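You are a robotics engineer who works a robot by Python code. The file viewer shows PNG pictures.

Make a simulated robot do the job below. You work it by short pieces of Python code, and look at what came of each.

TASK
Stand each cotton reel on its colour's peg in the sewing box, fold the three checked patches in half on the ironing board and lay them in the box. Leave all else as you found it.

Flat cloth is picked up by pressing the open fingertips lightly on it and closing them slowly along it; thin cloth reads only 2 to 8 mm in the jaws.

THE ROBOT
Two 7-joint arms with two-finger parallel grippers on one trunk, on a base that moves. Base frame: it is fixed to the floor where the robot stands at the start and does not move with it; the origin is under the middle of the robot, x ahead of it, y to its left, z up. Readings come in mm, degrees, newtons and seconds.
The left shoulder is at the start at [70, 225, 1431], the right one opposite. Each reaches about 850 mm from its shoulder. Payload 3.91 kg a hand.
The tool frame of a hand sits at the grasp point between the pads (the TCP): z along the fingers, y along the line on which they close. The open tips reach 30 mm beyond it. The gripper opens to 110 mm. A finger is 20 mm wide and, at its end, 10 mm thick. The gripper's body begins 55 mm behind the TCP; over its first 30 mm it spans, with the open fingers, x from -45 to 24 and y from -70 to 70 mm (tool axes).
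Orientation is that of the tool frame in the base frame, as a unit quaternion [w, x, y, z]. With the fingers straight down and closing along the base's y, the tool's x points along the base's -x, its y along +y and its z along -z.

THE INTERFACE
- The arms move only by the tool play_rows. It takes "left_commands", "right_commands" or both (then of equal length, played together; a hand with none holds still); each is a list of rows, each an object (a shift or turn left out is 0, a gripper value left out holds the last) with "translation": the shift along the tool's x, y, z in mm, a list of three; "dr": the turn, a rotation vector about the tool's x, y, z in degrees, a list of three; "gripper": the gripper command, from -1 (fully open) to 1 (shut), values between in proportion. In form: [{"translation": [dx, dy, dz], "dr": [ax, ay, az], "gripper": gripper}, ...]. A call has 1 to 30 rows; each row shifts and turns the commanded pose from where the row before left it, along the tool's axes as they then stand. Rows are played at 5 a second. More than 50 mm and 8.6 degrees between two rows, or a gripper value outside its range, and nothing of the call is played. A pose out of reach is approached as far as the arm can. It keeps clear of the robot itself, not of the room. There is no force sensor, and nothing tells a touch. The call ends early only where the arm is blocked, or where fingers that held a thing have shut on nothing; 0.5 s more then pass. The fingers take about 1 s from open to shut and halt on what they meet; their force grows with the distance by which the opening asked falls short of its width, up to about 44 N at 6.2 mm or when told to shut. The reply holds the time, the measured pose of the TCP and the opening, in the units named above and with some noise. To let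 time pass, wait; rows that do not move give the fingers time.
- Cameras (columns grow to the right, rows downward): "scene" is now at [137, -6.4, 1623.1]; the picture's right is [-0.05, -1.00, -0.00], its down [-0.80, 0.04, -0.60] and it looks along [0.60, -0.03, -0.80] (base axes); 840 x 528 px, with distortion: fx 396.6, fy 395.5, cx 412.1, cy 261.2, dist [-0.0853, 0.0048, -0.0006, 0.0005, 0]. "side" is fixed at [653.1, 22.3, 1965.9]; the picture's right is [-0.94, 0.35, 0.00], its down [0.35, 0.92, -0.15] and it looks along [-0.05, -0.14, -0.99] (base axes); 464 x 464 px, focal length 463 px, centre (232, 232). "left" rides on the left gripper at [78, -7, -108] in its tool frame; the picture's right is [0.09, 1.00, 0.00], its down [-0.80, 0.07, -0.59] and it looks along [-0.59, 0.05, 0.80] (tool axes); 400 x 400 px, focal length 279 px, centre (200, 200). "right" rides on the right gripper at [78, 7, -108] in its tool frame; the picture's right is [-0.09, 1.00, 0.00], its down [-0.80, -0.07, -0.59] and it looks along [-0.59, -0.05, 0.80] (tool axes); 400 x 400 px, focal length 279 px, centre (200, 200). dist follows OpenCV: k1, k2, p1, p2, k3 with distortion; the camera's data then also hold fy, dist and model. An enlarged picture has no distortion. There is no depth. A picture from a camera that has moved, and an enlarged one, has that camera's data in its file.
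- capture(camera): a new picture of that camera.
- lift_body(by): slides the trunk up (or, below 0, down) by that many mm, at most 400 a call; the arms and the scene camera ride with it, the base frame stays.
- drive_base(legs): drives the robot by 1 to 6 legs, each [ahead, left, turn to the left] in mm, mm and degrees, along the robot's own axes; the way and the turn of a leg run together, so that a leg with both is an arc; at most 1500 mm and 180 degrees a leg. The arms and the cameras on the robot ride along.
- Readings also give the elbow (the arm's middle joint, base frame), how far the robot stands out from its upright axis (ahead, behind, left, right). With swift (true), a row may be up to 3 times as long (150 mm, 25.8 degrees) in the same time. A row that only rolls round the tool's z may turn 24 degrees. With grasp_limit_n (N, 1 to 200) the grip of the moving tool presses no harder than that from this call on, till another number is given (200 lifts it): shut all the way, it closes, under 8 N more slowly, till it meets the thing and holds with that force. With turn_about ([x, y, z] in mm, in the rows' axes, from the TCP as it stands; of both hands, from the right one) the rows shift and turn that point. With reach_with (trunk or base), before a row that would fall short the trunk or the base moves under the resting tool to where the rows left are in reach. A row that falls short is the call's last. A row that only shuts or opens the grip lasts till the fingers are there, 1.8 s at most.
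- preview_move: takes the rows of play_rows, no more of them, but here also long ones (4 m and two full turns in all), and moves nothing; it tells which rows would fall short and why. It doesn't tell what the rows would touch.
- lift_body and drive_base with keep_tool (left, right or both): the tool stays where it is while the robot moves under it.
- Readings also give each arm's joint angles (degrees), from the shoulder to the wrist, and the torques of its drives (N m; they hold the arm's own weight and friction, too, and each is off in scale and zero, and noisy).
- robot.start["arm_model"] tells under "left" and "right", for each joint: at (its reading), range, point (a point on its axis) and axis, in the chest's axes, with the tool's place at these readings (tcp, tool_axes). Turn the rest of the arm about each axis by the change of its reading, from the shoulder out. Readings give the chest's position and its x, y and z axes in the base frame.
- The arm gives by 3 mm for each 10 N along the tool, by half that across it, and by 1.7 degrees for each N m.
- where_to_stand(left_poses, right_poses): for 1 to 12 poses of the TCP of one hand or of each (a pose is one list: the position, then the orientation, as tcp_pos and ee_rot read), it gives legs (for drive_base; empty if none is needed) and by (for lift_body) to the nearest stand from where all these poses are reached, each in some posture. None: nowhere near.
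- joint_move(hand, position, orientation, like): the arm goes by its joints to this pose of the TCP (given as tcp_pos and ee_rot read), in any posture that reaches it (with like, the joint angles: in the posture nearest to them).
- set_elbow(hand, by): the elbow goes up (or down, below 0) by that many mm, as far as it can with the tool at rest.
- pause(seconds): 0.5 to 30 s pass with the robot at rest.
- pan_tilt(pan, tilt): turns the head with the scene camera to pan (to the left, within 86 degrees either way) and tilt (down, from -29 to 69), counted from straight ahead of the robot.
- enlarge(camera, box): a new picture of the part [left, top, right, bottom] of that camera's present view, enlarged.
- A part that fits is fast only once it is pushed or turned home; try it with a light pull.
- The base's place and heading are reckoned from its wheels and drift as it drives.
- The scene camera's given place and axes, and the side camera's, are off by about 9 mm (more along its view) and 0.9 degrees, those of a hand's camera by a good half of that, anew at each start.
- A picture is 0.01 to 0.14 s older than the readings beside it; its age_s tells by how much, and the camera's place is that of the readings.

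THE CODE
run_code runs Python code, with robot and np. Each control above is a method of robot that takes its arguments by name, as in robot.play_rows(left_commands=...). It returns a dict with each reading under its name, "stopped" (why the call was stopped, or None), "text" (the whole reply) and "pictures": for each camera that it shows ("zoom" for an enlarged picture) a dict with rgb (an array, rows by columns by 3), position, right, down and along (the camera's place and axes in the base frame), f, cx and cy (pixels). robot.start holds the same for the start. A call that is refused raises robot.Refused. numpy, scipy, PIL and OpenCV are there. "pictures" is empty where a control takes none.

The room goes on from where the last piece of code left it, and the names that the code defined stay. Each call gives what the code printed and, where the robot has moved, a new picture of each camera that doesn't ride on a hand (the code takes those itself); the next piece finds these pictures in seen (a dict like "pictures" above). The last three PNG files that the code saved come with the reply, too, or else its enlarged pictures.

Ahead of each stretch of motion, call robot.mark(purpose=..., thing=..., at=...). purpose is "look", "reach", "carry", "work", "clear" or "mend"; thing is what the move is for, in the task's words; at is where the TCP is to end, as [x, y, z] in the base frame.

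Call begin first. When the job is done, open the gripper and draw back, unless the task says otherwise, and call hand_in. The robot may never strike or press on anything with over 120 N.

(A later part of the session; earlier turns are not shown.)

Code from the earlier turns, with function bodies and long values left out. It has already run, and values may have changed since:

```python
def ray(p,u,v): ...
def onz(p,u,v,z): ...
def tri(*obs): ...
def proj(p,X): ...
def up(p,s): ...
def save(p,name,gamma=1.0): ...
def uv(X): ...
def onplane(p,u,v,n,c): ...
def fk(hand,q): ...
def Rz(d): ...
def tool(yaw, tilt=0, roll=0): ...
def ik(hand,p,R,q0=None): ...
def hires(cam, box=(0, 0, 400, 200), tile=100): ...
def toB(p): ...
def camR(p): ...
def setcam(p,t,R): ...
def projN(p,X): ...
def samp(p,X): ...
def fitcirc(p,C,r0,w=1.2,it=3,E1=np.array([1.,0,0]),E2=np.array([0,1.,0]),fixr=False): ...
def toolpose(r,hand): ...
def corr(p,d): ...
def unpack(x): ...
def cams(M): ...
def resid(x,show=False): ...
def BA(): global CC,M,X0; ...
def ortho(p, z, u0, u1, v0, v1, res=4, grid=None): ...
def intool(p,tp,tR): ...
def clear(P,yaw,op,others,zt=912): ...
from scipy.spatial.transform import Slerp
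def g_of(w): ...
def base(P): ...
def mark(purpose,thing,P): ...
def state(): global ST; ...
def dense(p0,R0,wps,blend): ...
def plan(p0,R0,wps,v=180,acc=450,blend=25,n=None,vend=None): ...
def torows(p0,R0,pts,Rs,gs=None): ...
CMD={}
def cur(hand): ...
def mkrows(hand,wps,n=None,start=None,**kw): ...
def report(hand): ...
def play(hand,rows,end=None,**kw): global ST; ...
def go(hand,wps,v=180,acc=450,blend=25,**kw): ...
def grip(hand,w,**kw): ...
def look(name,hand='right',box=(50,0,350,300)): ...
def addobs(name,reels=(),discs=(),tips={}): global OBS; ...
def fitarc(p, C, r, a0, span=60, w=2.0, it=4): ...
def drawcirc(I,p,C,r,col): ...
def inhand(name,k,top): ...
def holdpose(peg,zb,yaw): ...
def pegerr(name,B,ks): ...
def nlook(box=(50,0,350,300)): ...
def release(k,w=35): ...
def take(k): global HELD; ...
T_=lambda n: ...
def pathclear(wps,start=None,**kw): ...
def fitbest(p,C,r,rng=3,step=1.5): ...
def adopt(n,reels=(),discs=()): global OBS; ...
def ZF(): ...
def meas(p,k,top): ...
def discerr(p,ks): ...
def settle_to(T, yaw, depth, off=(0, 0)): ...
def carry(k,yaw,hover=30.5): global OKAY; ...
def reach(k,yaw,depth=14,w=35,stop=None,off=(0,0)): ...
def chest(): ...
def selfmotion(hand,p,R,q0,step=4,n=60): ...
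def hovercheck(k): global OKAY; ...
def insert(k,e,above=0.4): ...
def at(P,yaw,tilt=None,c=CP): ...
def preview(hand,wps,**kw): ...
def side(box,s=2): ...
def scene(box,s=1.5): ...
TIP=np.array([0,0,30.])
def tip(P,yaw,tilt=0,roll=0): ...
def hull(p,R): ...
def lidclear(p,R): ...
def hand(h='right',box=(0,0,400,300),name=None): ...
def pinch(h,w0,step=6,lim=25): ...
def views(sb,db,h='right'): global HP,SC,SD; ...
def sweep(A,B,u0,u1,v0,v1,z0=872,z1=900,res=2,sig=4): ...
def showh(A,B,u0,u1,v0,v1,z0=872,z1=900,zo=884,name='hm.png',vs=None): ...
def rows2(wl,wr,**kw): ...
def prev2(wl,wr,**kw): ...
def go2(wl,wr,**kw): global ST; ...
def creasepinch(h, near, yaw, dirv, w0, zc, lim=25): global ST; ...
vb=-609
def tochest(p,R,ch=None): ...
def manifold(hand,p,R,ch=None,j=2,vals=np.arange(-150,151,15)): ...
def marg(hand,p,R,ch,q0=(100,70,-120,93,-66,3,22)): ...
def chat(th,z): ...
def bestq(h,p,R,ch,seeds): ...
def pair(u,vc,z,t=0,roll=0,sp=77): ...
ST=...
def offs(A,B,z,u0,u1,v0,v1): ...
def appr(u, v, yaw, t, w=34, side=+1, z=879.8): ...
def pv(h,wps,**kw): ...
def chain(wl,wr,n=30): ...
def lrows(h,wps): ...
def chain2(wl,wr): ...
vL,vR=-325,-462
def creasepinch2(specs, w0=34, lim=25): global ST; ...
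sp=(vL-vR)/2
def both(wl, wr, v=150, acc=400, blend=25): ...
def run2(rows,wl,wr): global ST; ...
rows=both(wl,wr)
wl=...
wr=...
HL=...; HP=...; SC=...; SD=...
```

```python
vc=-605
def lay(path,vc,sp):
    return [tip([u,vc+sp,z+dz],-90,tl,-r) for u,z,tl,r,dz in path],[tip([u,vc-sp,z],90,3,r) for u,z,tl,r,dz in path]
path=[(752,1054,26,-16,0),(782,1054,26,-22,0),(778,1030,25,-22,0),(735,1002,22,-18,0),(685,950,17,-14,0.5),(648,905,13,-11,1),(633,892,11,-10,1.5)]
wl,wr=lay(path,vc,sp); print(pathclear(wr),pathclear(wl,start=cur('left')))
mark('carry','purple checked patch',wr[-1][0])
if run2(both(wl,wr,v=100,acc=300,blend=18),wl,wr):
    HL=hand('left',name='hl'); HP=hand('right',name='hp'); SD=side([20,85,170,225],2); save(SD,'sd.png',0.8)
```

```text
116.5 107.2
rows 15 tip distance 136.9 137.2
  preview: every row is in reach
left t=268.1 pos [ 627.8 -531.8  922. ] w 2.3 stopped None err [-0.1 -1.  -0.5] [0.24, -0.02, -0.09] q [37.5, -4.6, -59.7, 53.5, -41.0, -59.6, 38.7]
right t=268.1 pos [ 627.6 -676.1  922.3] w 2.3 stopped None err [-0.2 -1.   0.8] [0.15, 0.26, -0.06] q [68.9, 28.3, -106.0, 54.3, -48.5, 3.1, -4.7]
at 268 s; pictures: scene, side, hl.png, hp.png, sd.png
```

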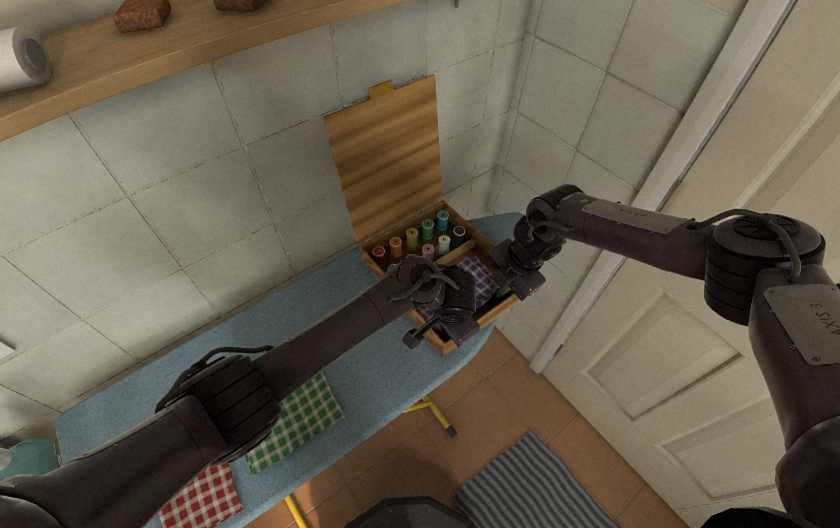

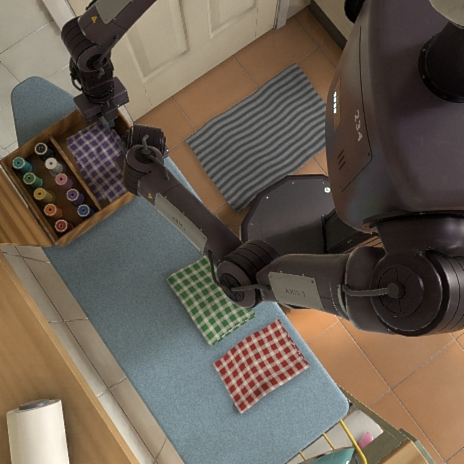

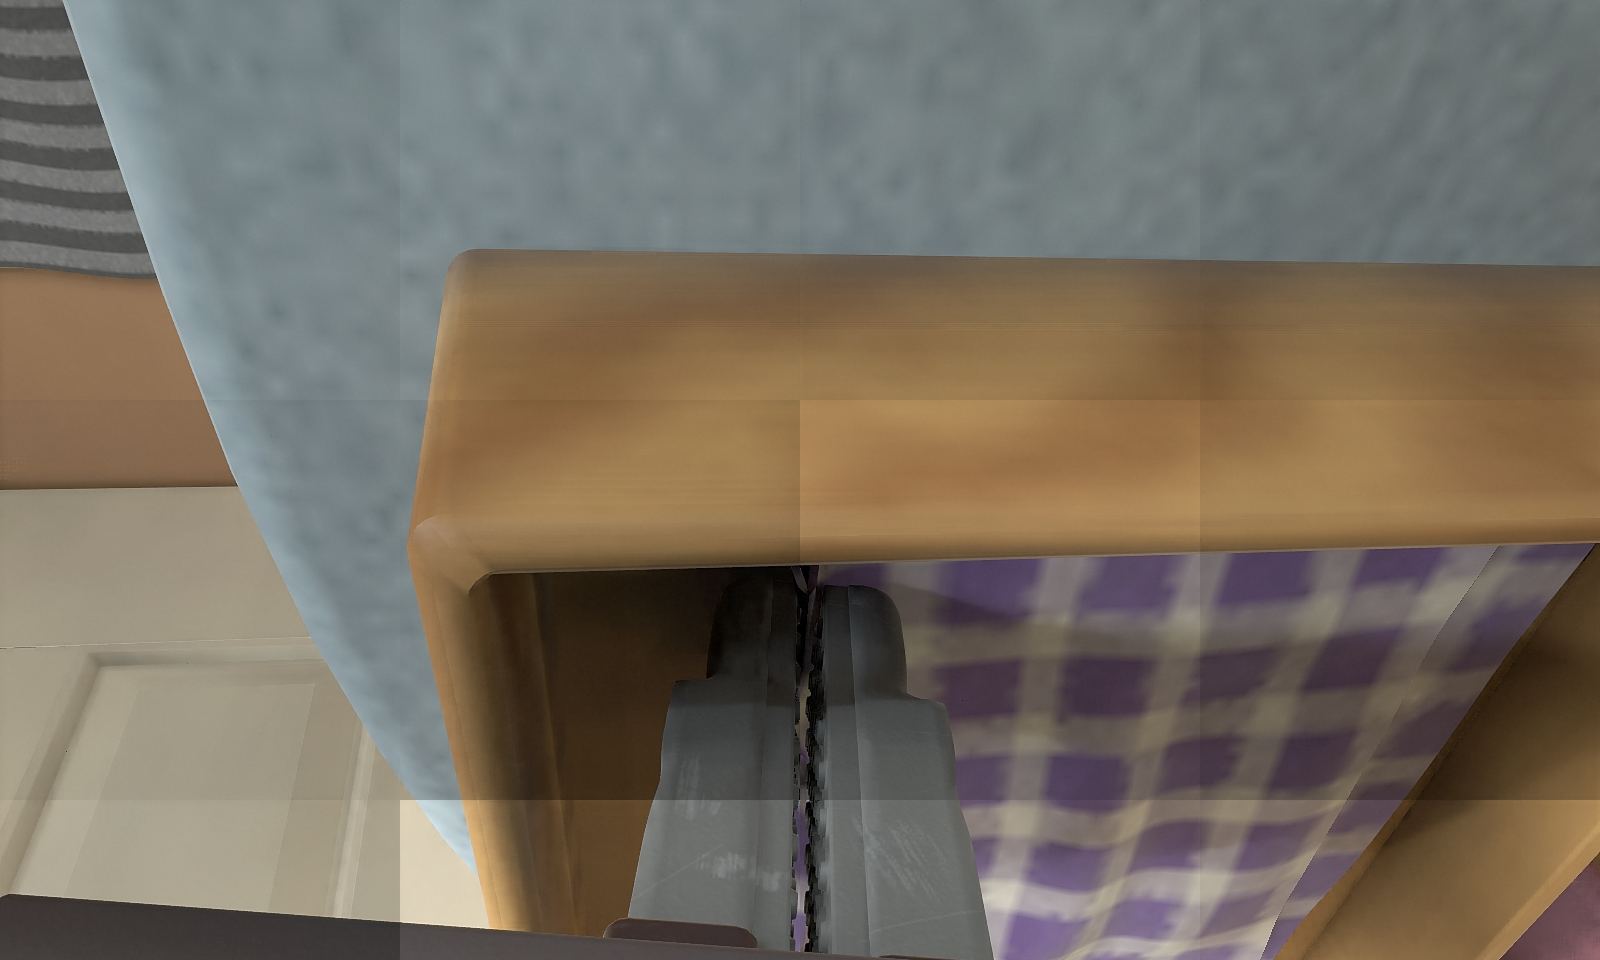

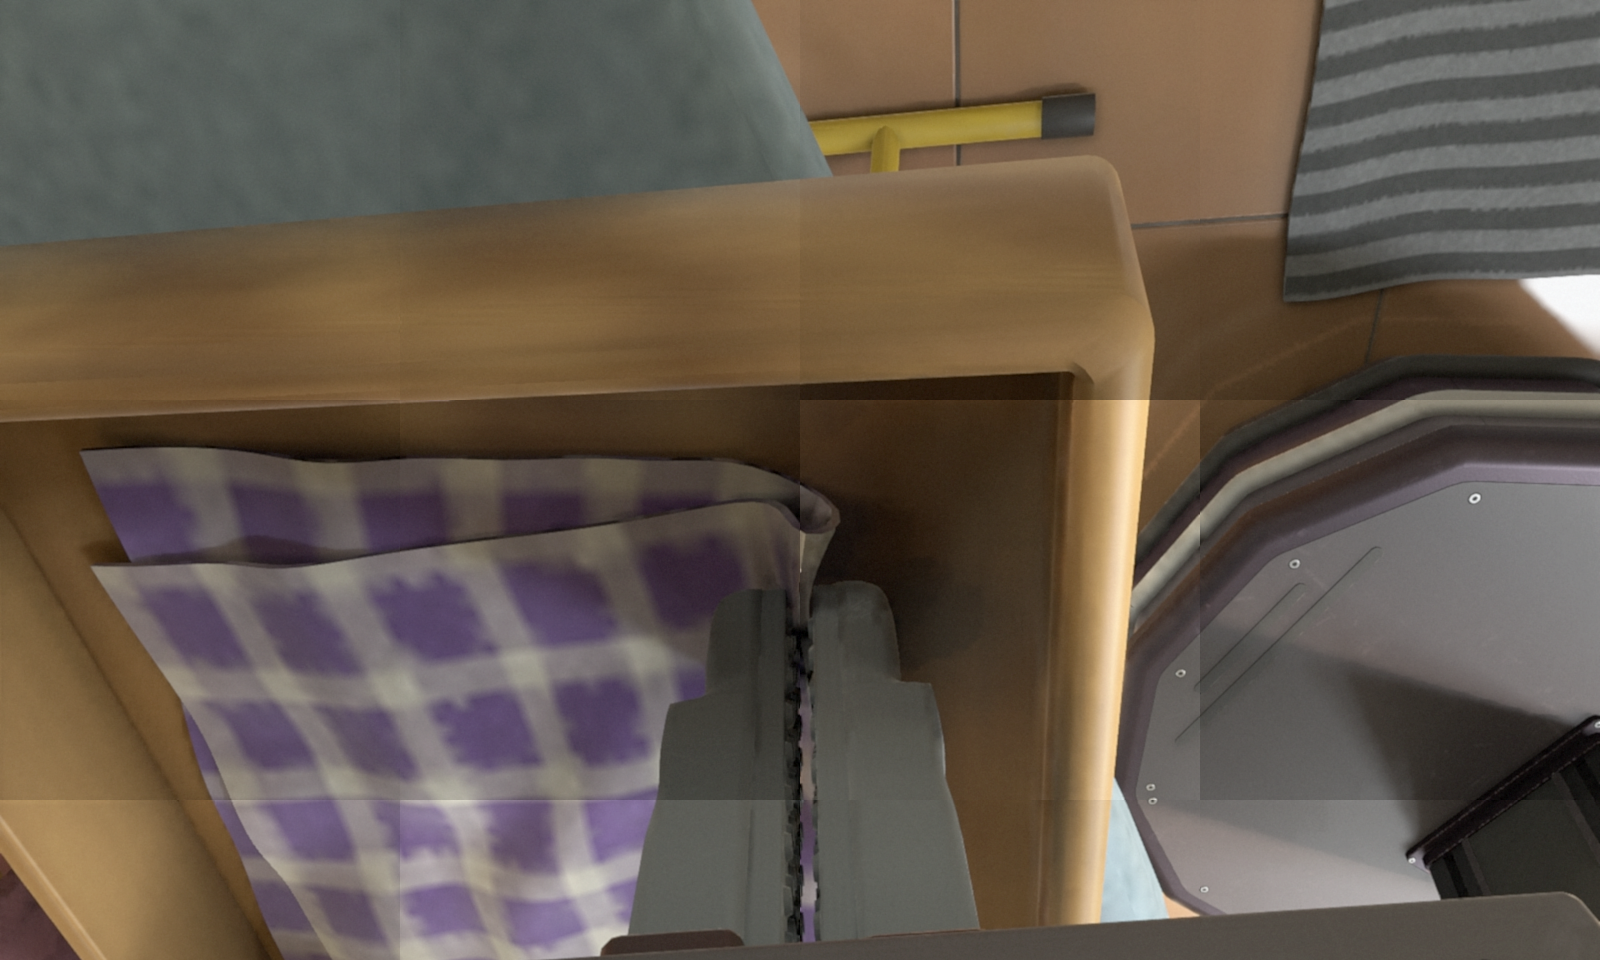

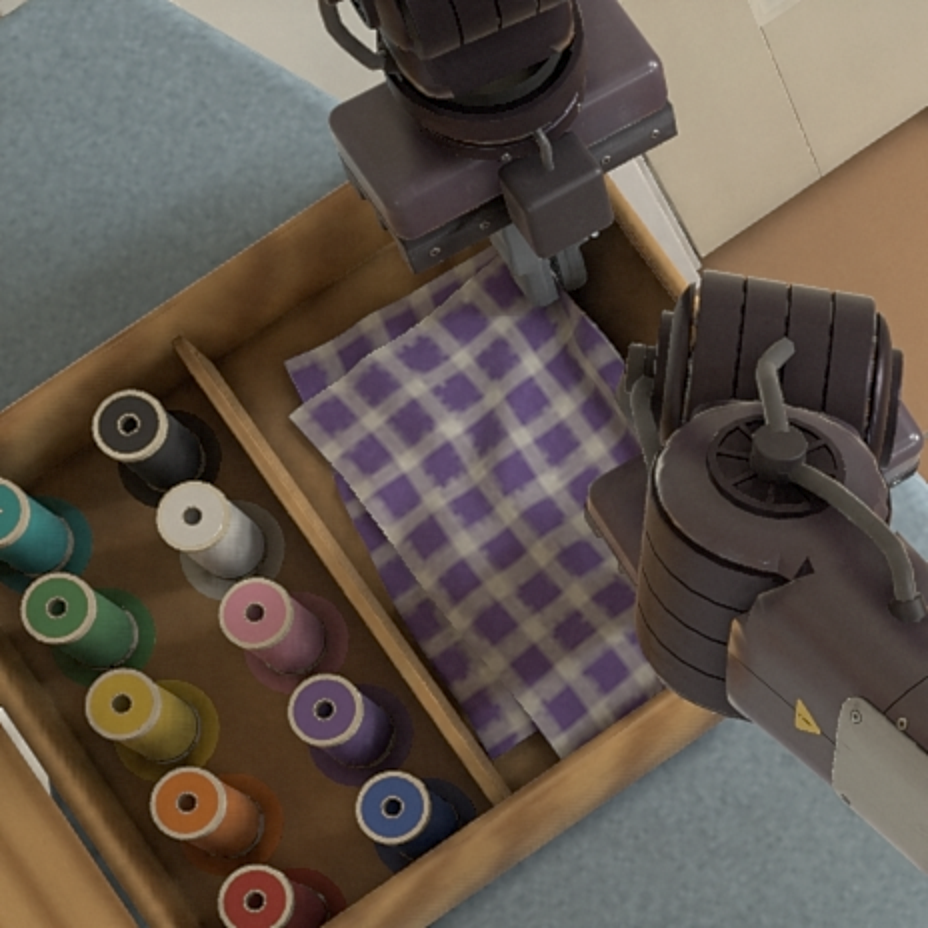

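```python
wl,wr=lay([(635,889.5,11,-10,1.5)],vc,sp)
mark('clear','purple checked patch',tip([690,-640,975],90,0,0)[0])
rl=mkrows('left',wl,n=1); rr=mkrows('right',wr,n=1)
z=[{'gripper':g_of(14)}]*1+[{}]*3
ST=robot.play_rows(left_commands=rl+z,right_commands=rr+z); CMD['left']=wl[0]; CMD['right']=wr[0]; report('left'); report('right')
wl=[tip([636,vc+sp,925],-90,13,8)+(14,),tip([645,vc+sp+15,965],-90,22,4)+(24,),tip([690,-380,975],-90,28,0)+(34,)]
wr=[tip([636,vc-sp,925],90,3,-8)+(14,),tip([655,vc-sp+5,965],90,3,-4)+(30,),tip([690,-650,985],90,3,-3)+(60,)]
if prev2(wl,wr):
    go2(wl,wr)
    HP=hand('right',name='hp'); SD=side([20,85,170,225],2); SC=scene([370,210,550,360],1.5)
    save(np.hstack([ortho(p,888,590,780,-735,-485,3,20) for p in (SD,SC)]),'o4.png')
```

```text
left t=269.7 pos [ 630.4 -531.4  920.7] w 13.7 stopped None err [ 0.5 -0.6  0.7] [0.24, -0.02, -0.09] q [37.7, -4.7, -59.8, 53.0, -40.7, -59.2, 38.4]
right t=269.7 pos [ 630.  -675.5  920.1] w 14.1 stopped None err [ 0.2 -0.4  1.1] [0.22, 0.17, -0.06] q [68.6, 27.7, -106.0, 53.3, -48.2, 3.4, -5.0]
  preview: every row is in reach
left t=272.1 pos [ 689.8 -365.3 1001.7] w 34.2 stopped None err [-0.2  0.6  0.2] [-0.02, -0.17, 0.12] q [16.6, 29.1, -32.5, 98.6, -63.8, -42.1, 46.4]
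right t=272.1 pos [ 689.1 -652.4 1015.5] w 59.7 stopped None err [ 0.7 -0.8  0.6] [-0.07, -0.25, -0.04] q [79.1, 15.4, -105.1, 43.4, -66.5, 8.4, -2.3]
at 272 s; pictures: scene, side, hp.png, o4.png
```

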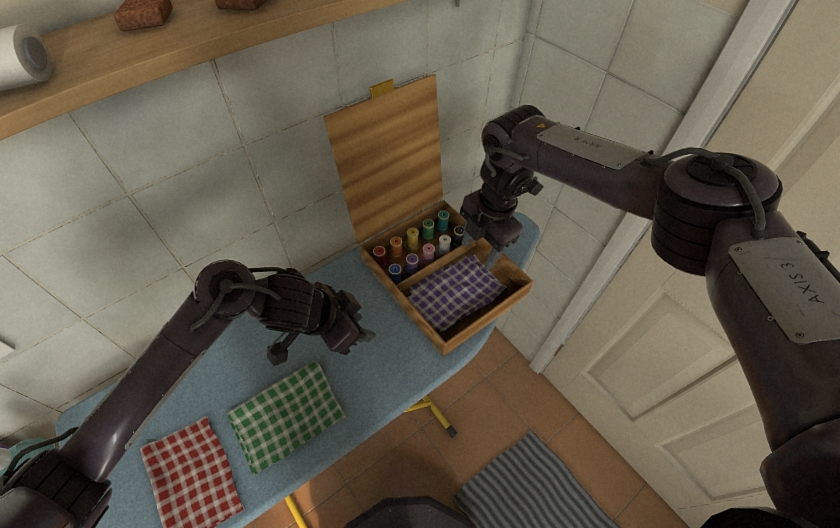

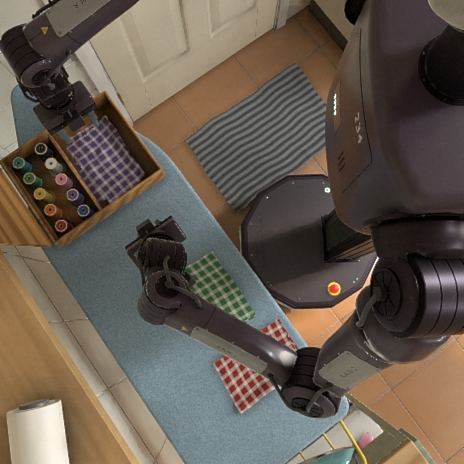

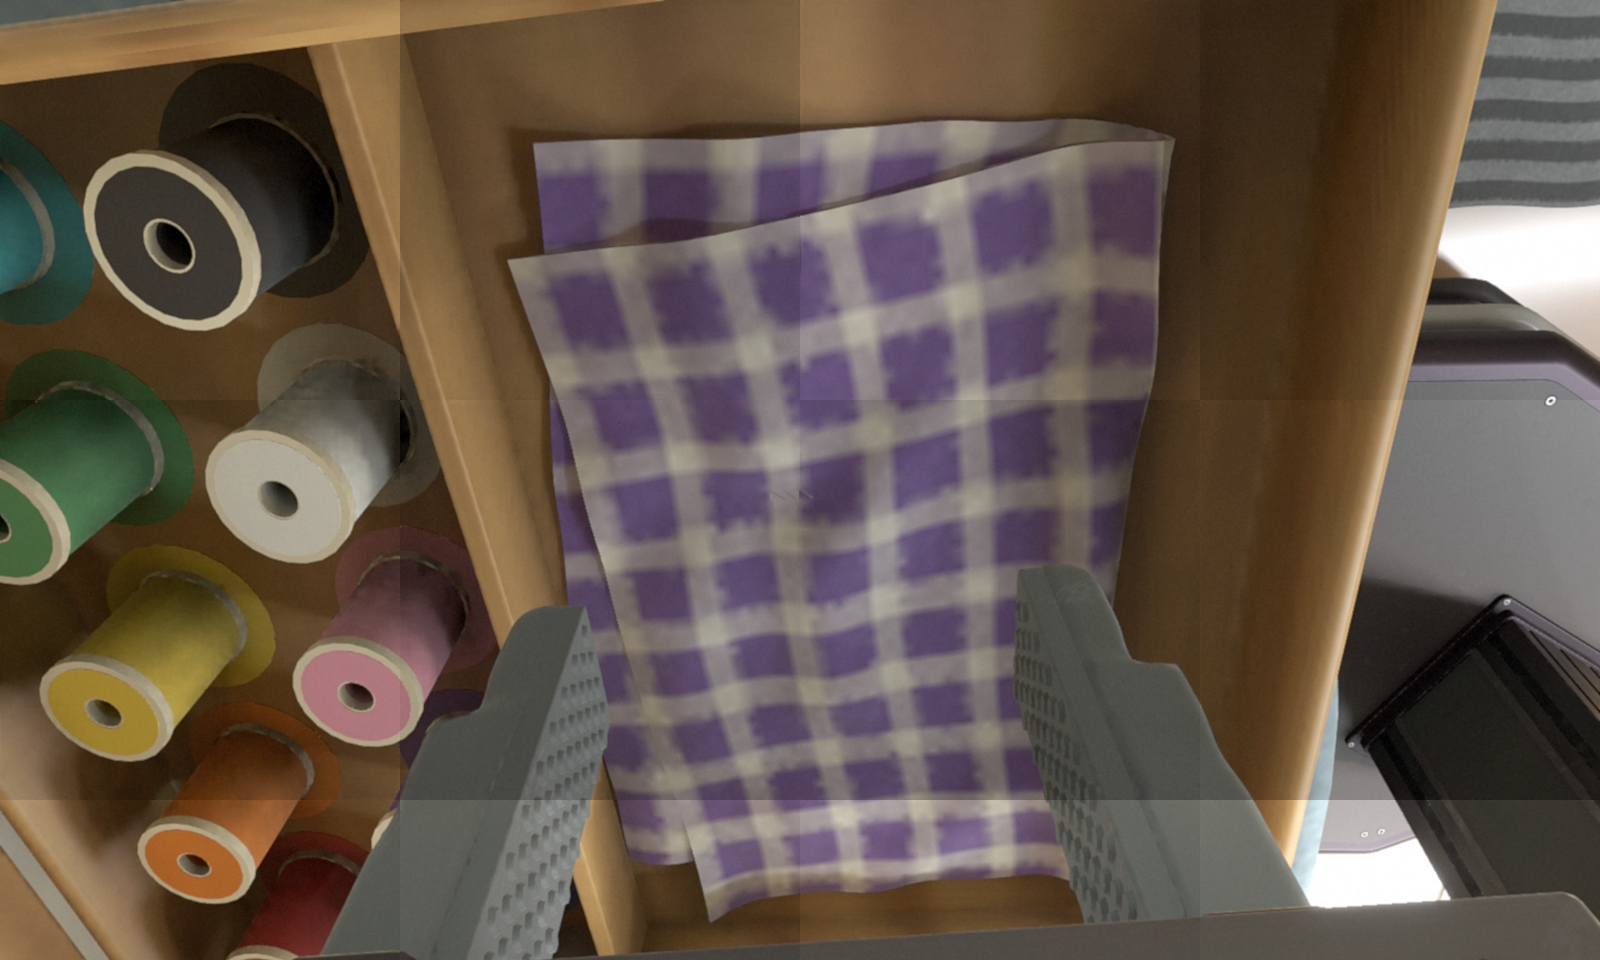

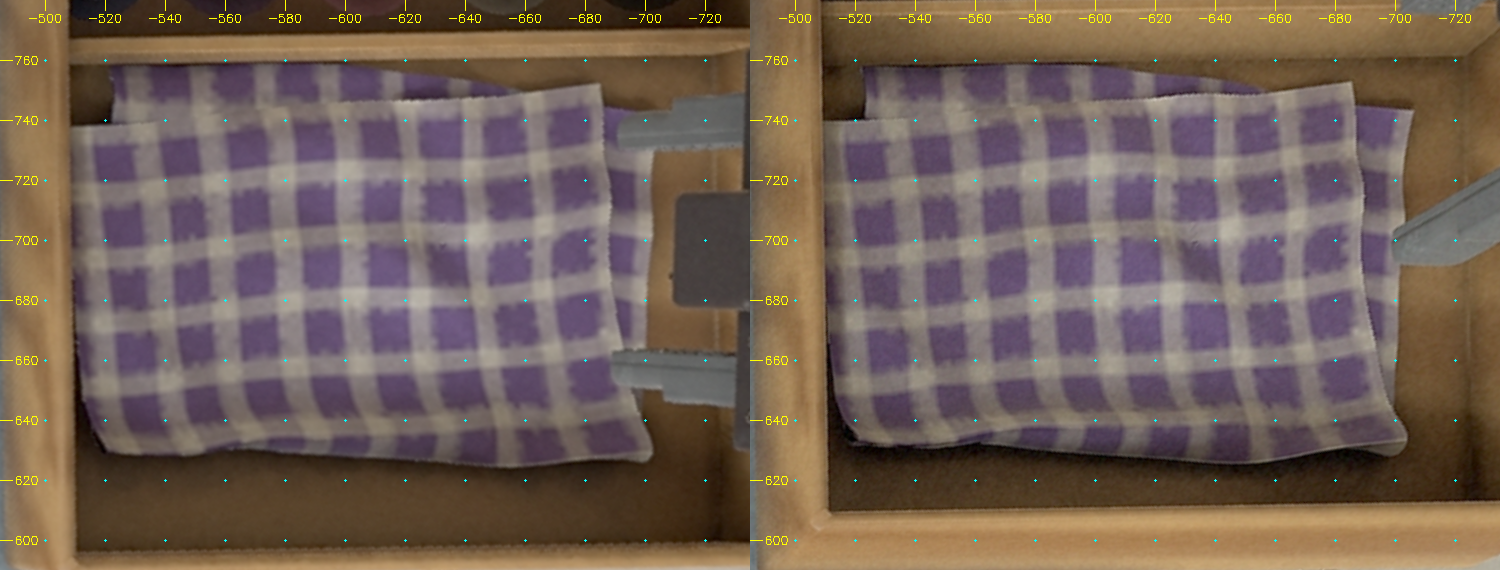

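```python
P0=np.array([722,-594.])
wps=[tip([710,-610,970],30,0,0)+(110,),tip([*P0,930],4,0,0),tip([*P0,894],4,0,0)]
if preview('right',wps+[tip([727,-611,887],-4.5,0,0)]):
    mark('work','purple checked patch',tip([*P0,887.3],4)[0])
    go('right',wps,v=160)
    go('right',[tip([*P0,887.3],4,0,0)],v=30)
    HP=hand('right',name='hp')
```

```text
preview: every row is in reach
right t=278.4 pos [ 722.2 -594.6  924.6] w 109.4 stopped None err [ 0.2 -0.6  0.6] [0.02, 0.23, 0.11] q [44.6, -4.5, -15.4, 29.2, -24.5, -71.8, 0.4]
right t=279.2 pos [ 722.4 -595.   919.5] w 109.4 stopped None err [ 0.4 -1.   2.2] [0.01, 0.11, 0.23] q [45.6, -4.9, -15.7, 26.4, -23.3, -70.0, -0.7]
at 279 s; pictures: scene, side, hp.png
```

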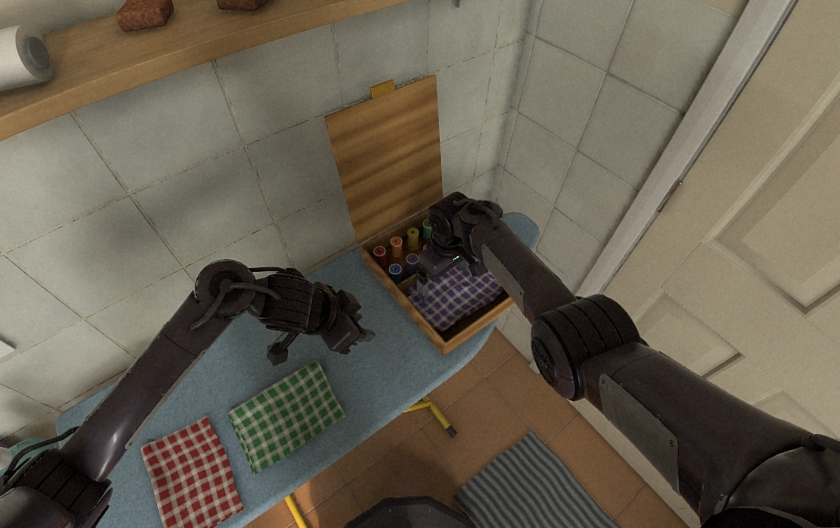

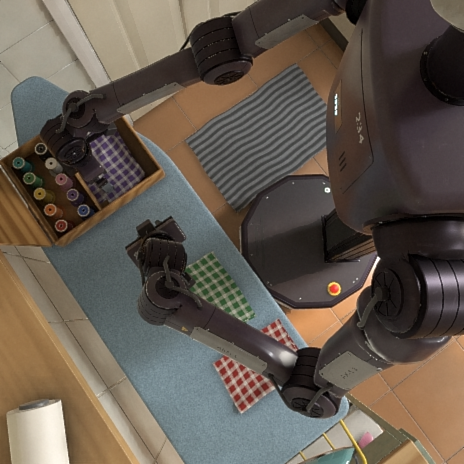

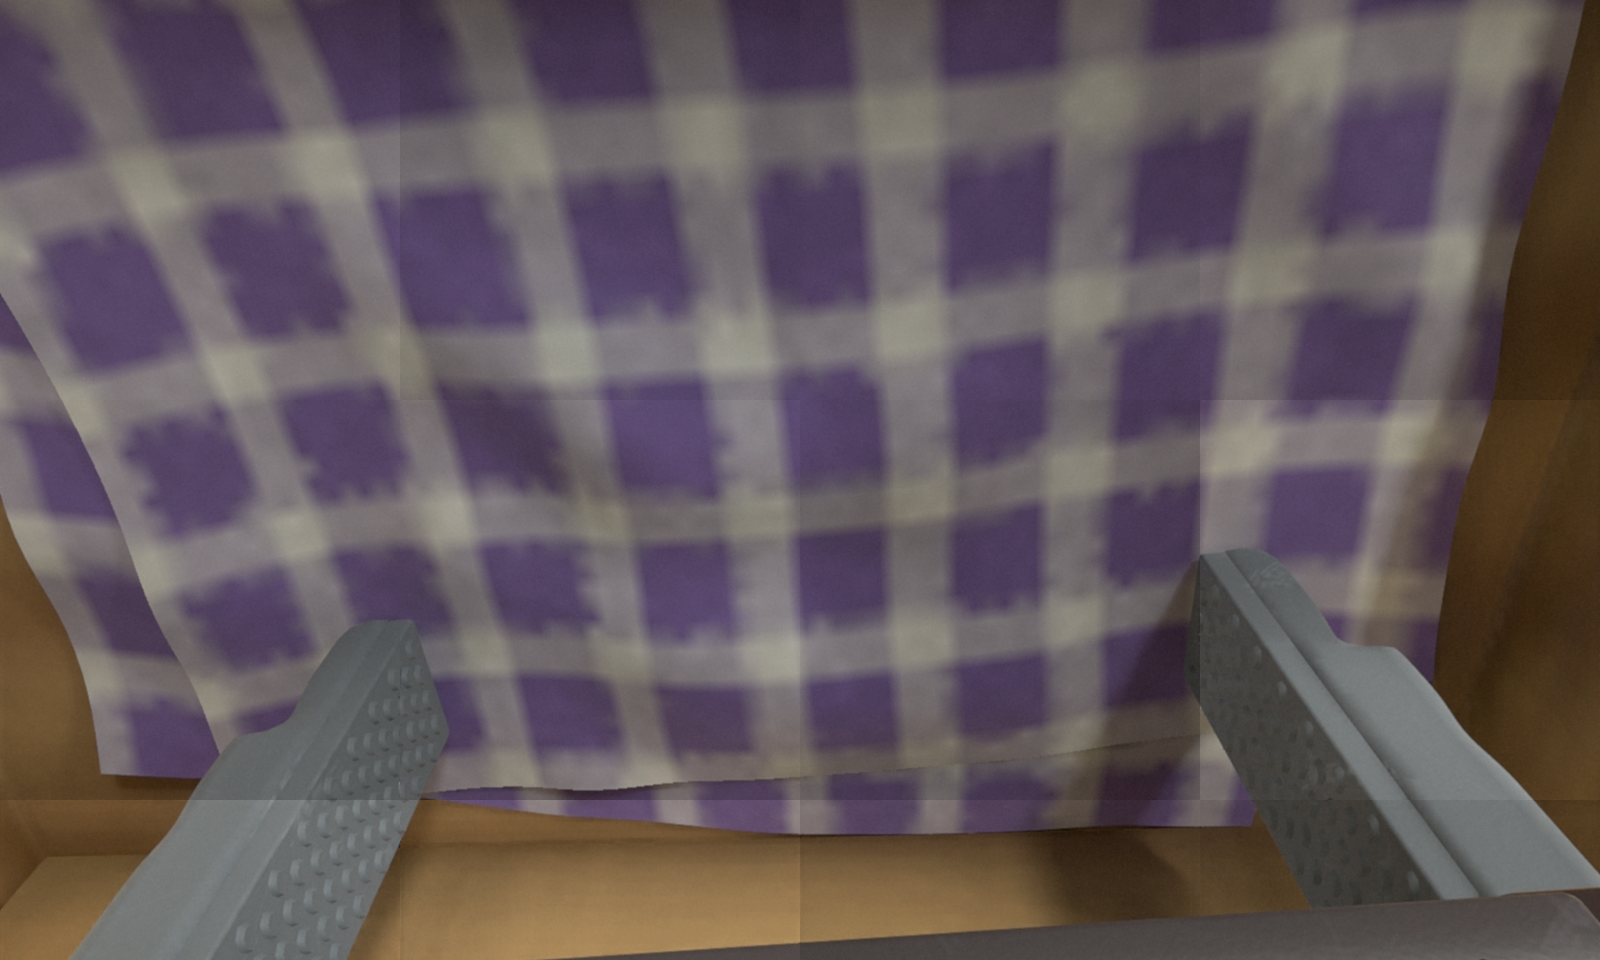

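```python
wps=[tip([723,-597,887.9],2.6,0,0),tip([726.5,-612,887.9],-4.5,0,0)]
if preview('right',wps,v=25):
    mark('work','purple checked patch',wps[-1][0])
    go('right',wps,v=25,acc=100,blend=2)
    HP=hand('right',name='hp'); SC=scene([370,210,550,360],1.5); save(SC,'sc.png',0.8)
```

```text
preview: every row is in reach
right t=280.6 pos [ 728.1 -612.5  919.5] w 109.4 stopped None err [ 1.6 -0.5  1.6] [0.13, 0.09, 0.28] q [51.3, -6.2, -12.9, 16.1, -16.1, -66.5, -1.2]
at 281 s; pictures: scene, side, hp.png, sc.png
```

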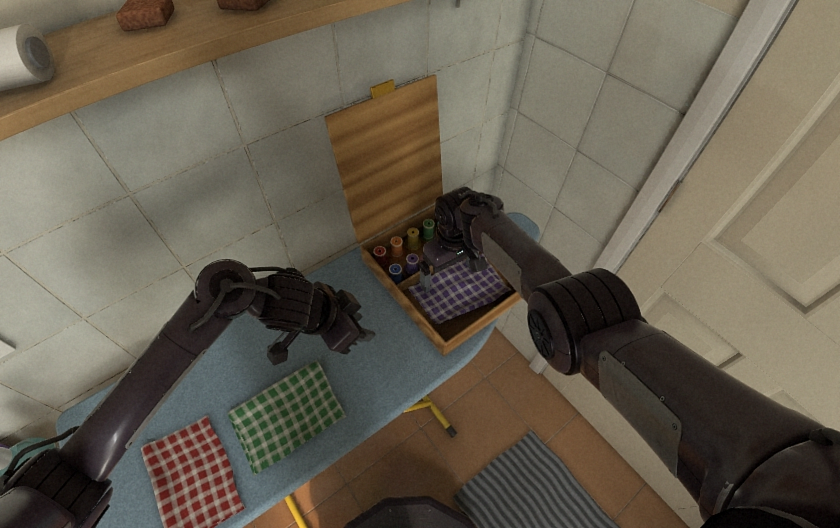

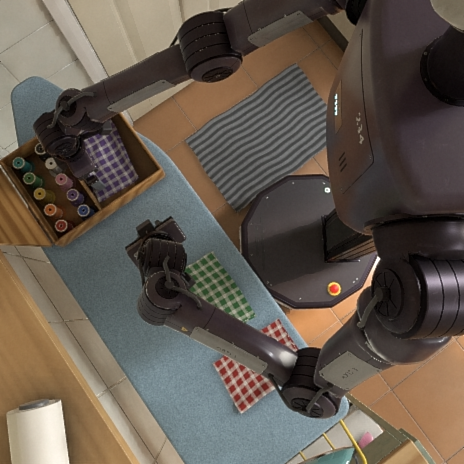

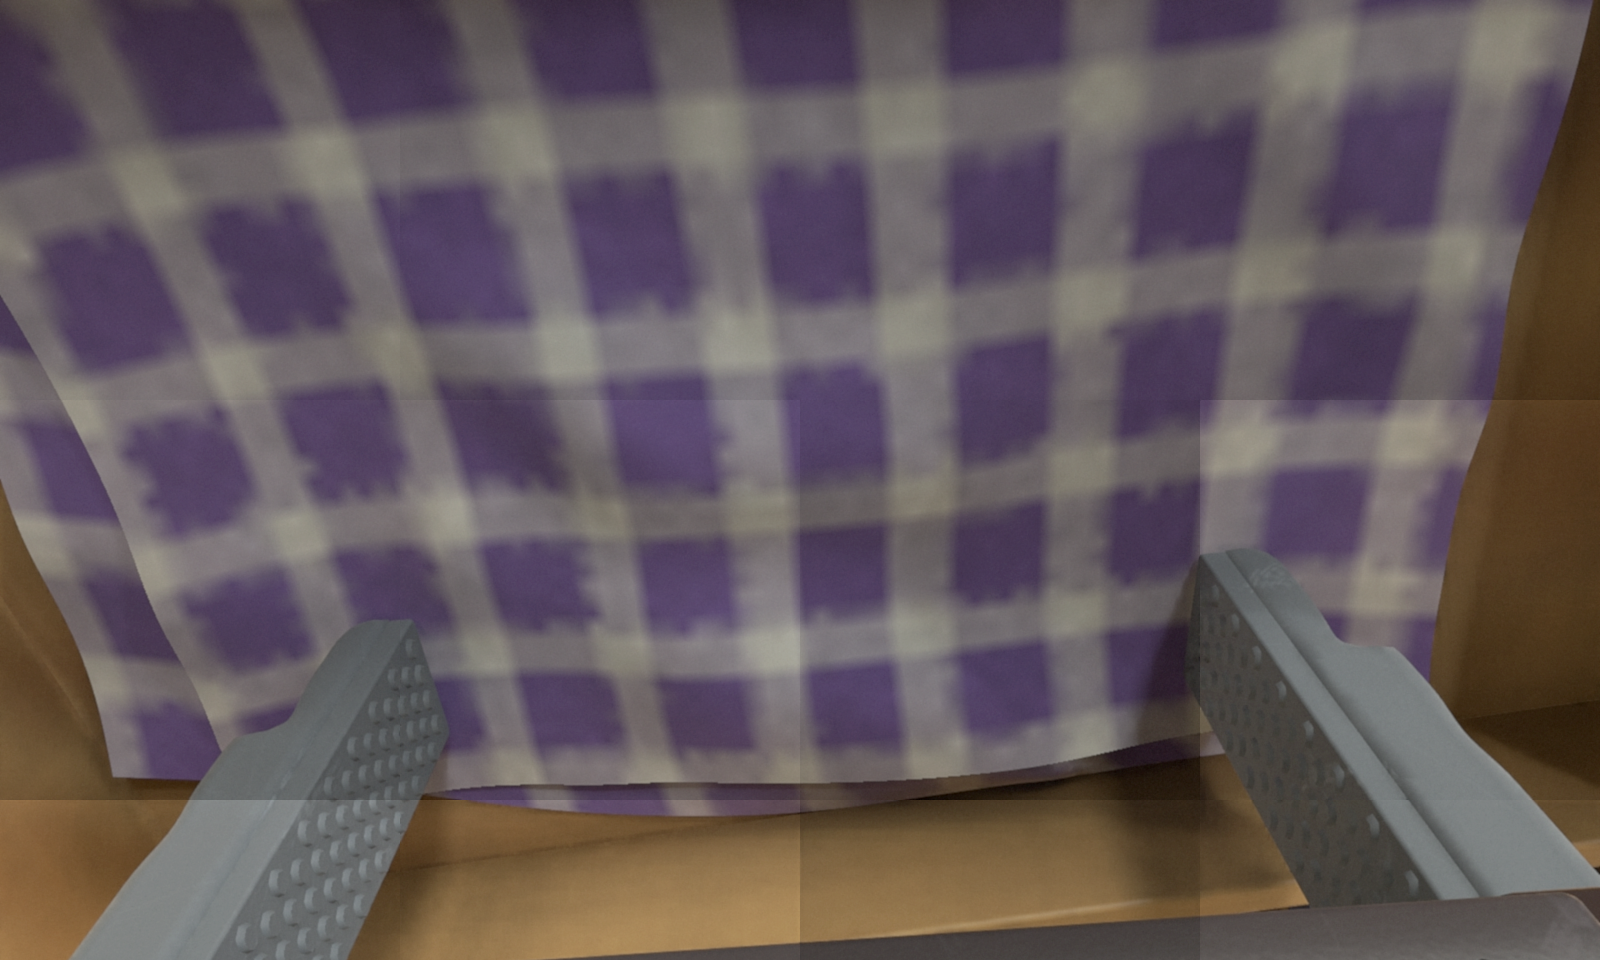

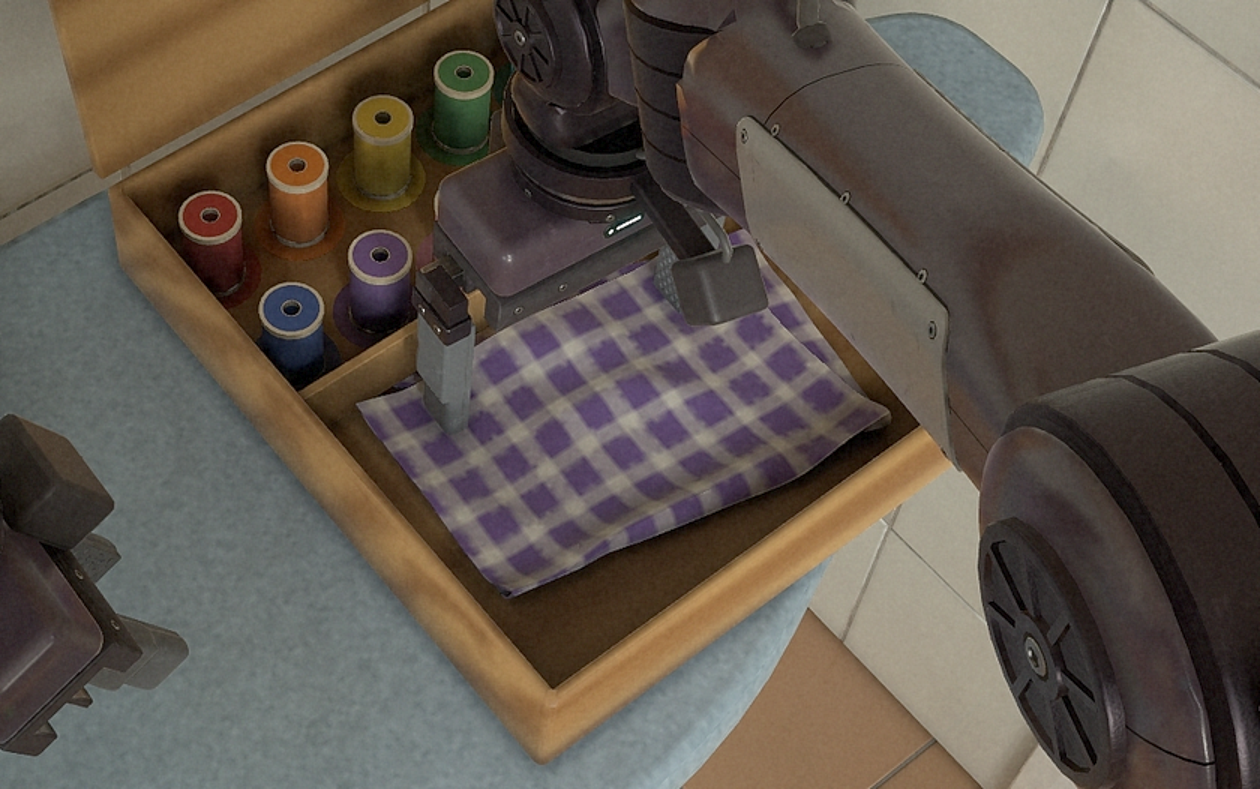

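```python
wps=[tip([703,-597,887.9],4,0,0)]
up_=[tip([703,-597,915],4,0,0)]
if preview('right',wps+up_,v=40):
    mark('mend','purple checked patch',wps[-1][0])
    go('right',wps,v=35,acc=150)
    HP=hand('right',name='hp'); SC=scene([370,210,550,360],1.5)
    save(np.hstack([ortho(p,888,590,780,-735,-485,3,20) for p in (HP,SC)]),'o4.png')
```

```text
preview: every row is in reach
right t=281.9 pos [ 702.5 -598.7  919.7] w 109.4 stopped None err [-0.5 -1.7  1.8] [-0.01, -0.11, -0.24] q [39.2, -2.2, -14.4, 37.3, -28.0, -73.9, 2.7]
at 282 s; pictures: scene, side, hp.png, o4.png
```

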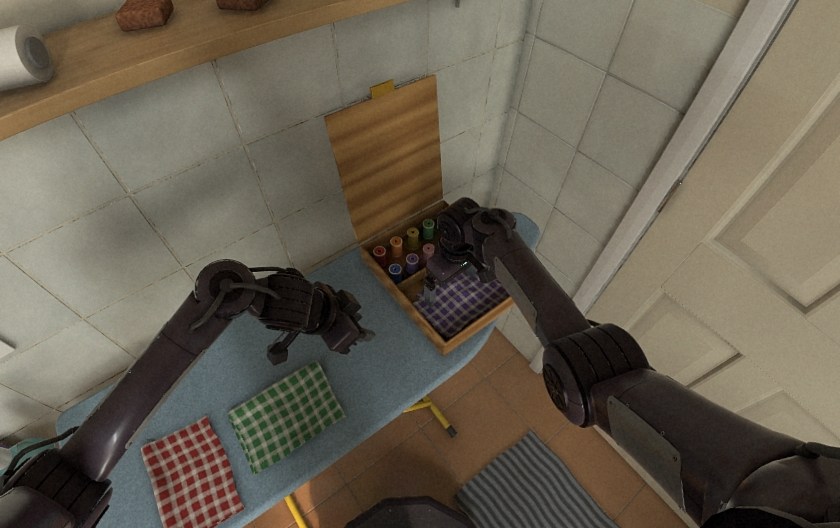

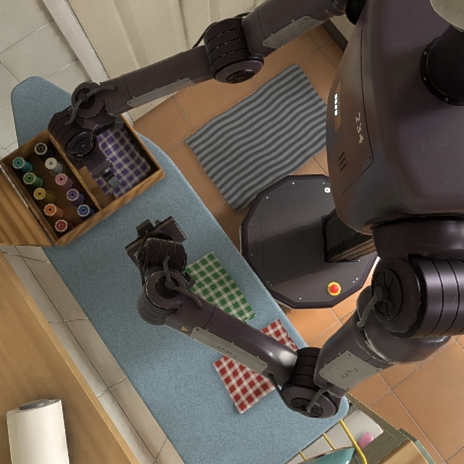

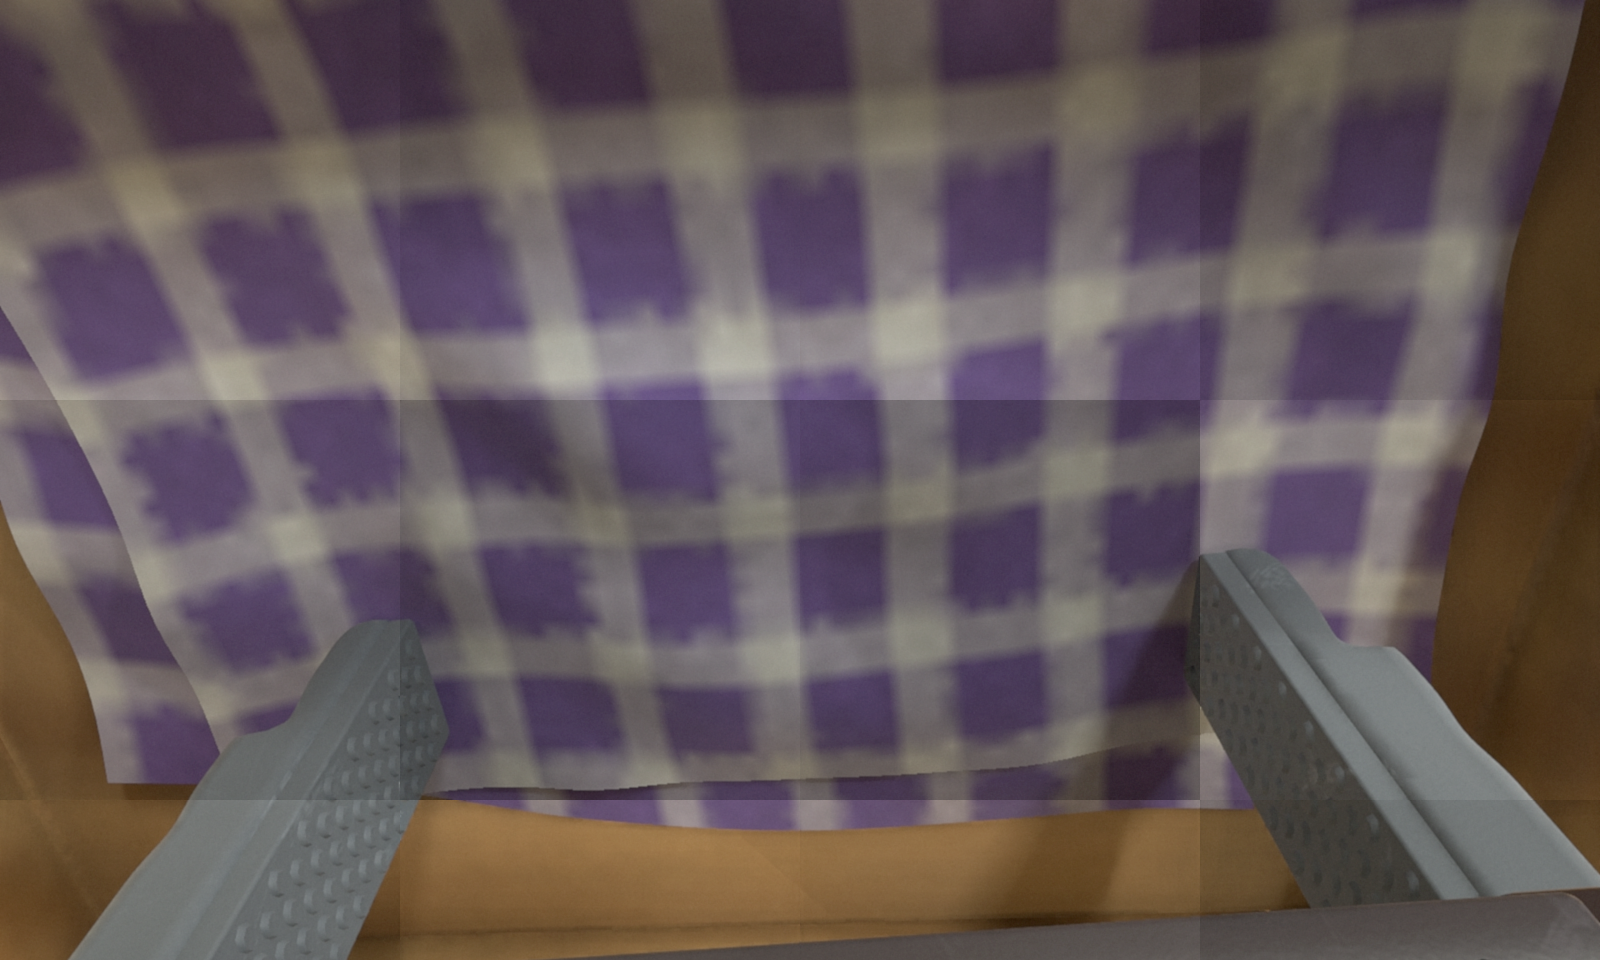

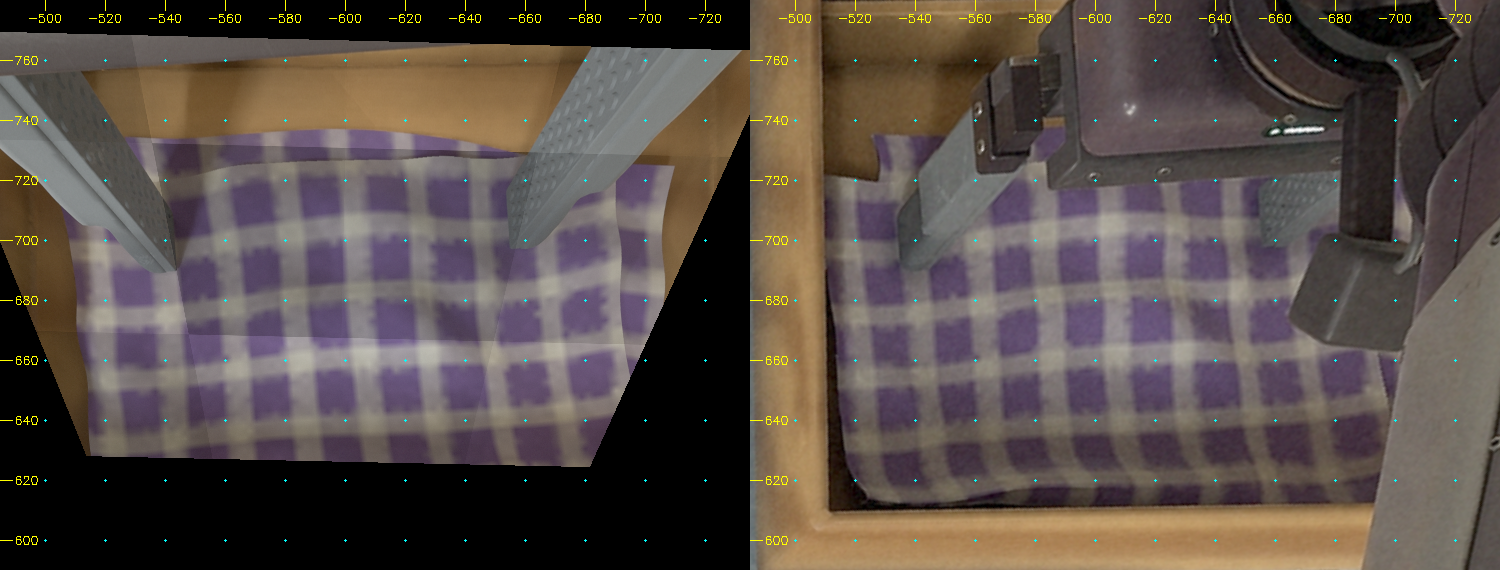

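```python
def two(A,B,z,roll=0):
    A=np.array(A,float);B=np.array(B,float); d=A-B
    return tip([*((A+B)/2),z],-np.degrees(np.arctan2(d[0],d[1])),0,roll)+(np.linalg.norm(d)-10,)
A=(733,-535); B0=np.array((706,-621.)); B1=np.array((708,-640.))
wps=[tip([703,-597,903],4,0,0)+(110,),two(A,B0,908,-.45),two(A,B0,896,-.45)]
if preview('right',wps+[two(A,B0,887.4,-.45),two(A,B1,887.4,-.45)]):
    mark('mend','purple checked patch',wps[-1][0])
    go('right',wps,v=70,blend=8)
    go('right',[two(A,B0,887.2,-.45)],v=30)
    p0,R0=cur('right'); fr=np.linspace(0.2,1,5); W=[two(A,B0+(B1-B0)*f,887.3,-.45) for f in fr]
    pts=[p0]+[w[0] for w in W]+[W[-1][0]]; Rs=[R0]+[w[1] for w in W]+[W[-1][1]]; gs=[g_of(w[2]) for w in W]+[None]*2
    play('right',torows(p0,R0,pts,Rs,gs),W[-1])
    HP=hand('right',name='hp'); SC=scene([370,210,550,360],1.5)
    save(np.hstack([ortho(p,888,590,780,-735,-485,3,20) for p in (HP,SC)]),'o4.png')
```

```text
preview: every row is in reach
right t=283.7 pos [ 718.  -578.6  926.6] w 80.6 stopped None err [-1.5 -0.8  0.6] [-0.09, 0.14, 0.02] q [38.7, -5.9, -14.5, 38.4, -16.8, -76.4, 15.7]
right t=284.4 pos [ 719.1 -578.8  919.2] w 80.6 stopped None err [-0.5 -1.1  2. ] [-0.06, 0.25, 0.02] q [39.9, -6.2, -14.8, 35.1, -16.1, -74.5, 15.2]
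right t=286.0 pos [ 720.7 -587.8  919. ] w 98.0 stopped None err [ 0.2 -0.5  1.7] [0.02, 0.12, -0.12] q [42.0, -5.7, -14.6, 31.8, -17.7, -72.9, 12.1]
at 286 s; pictures: scene, side, hp.png, o4.png
```

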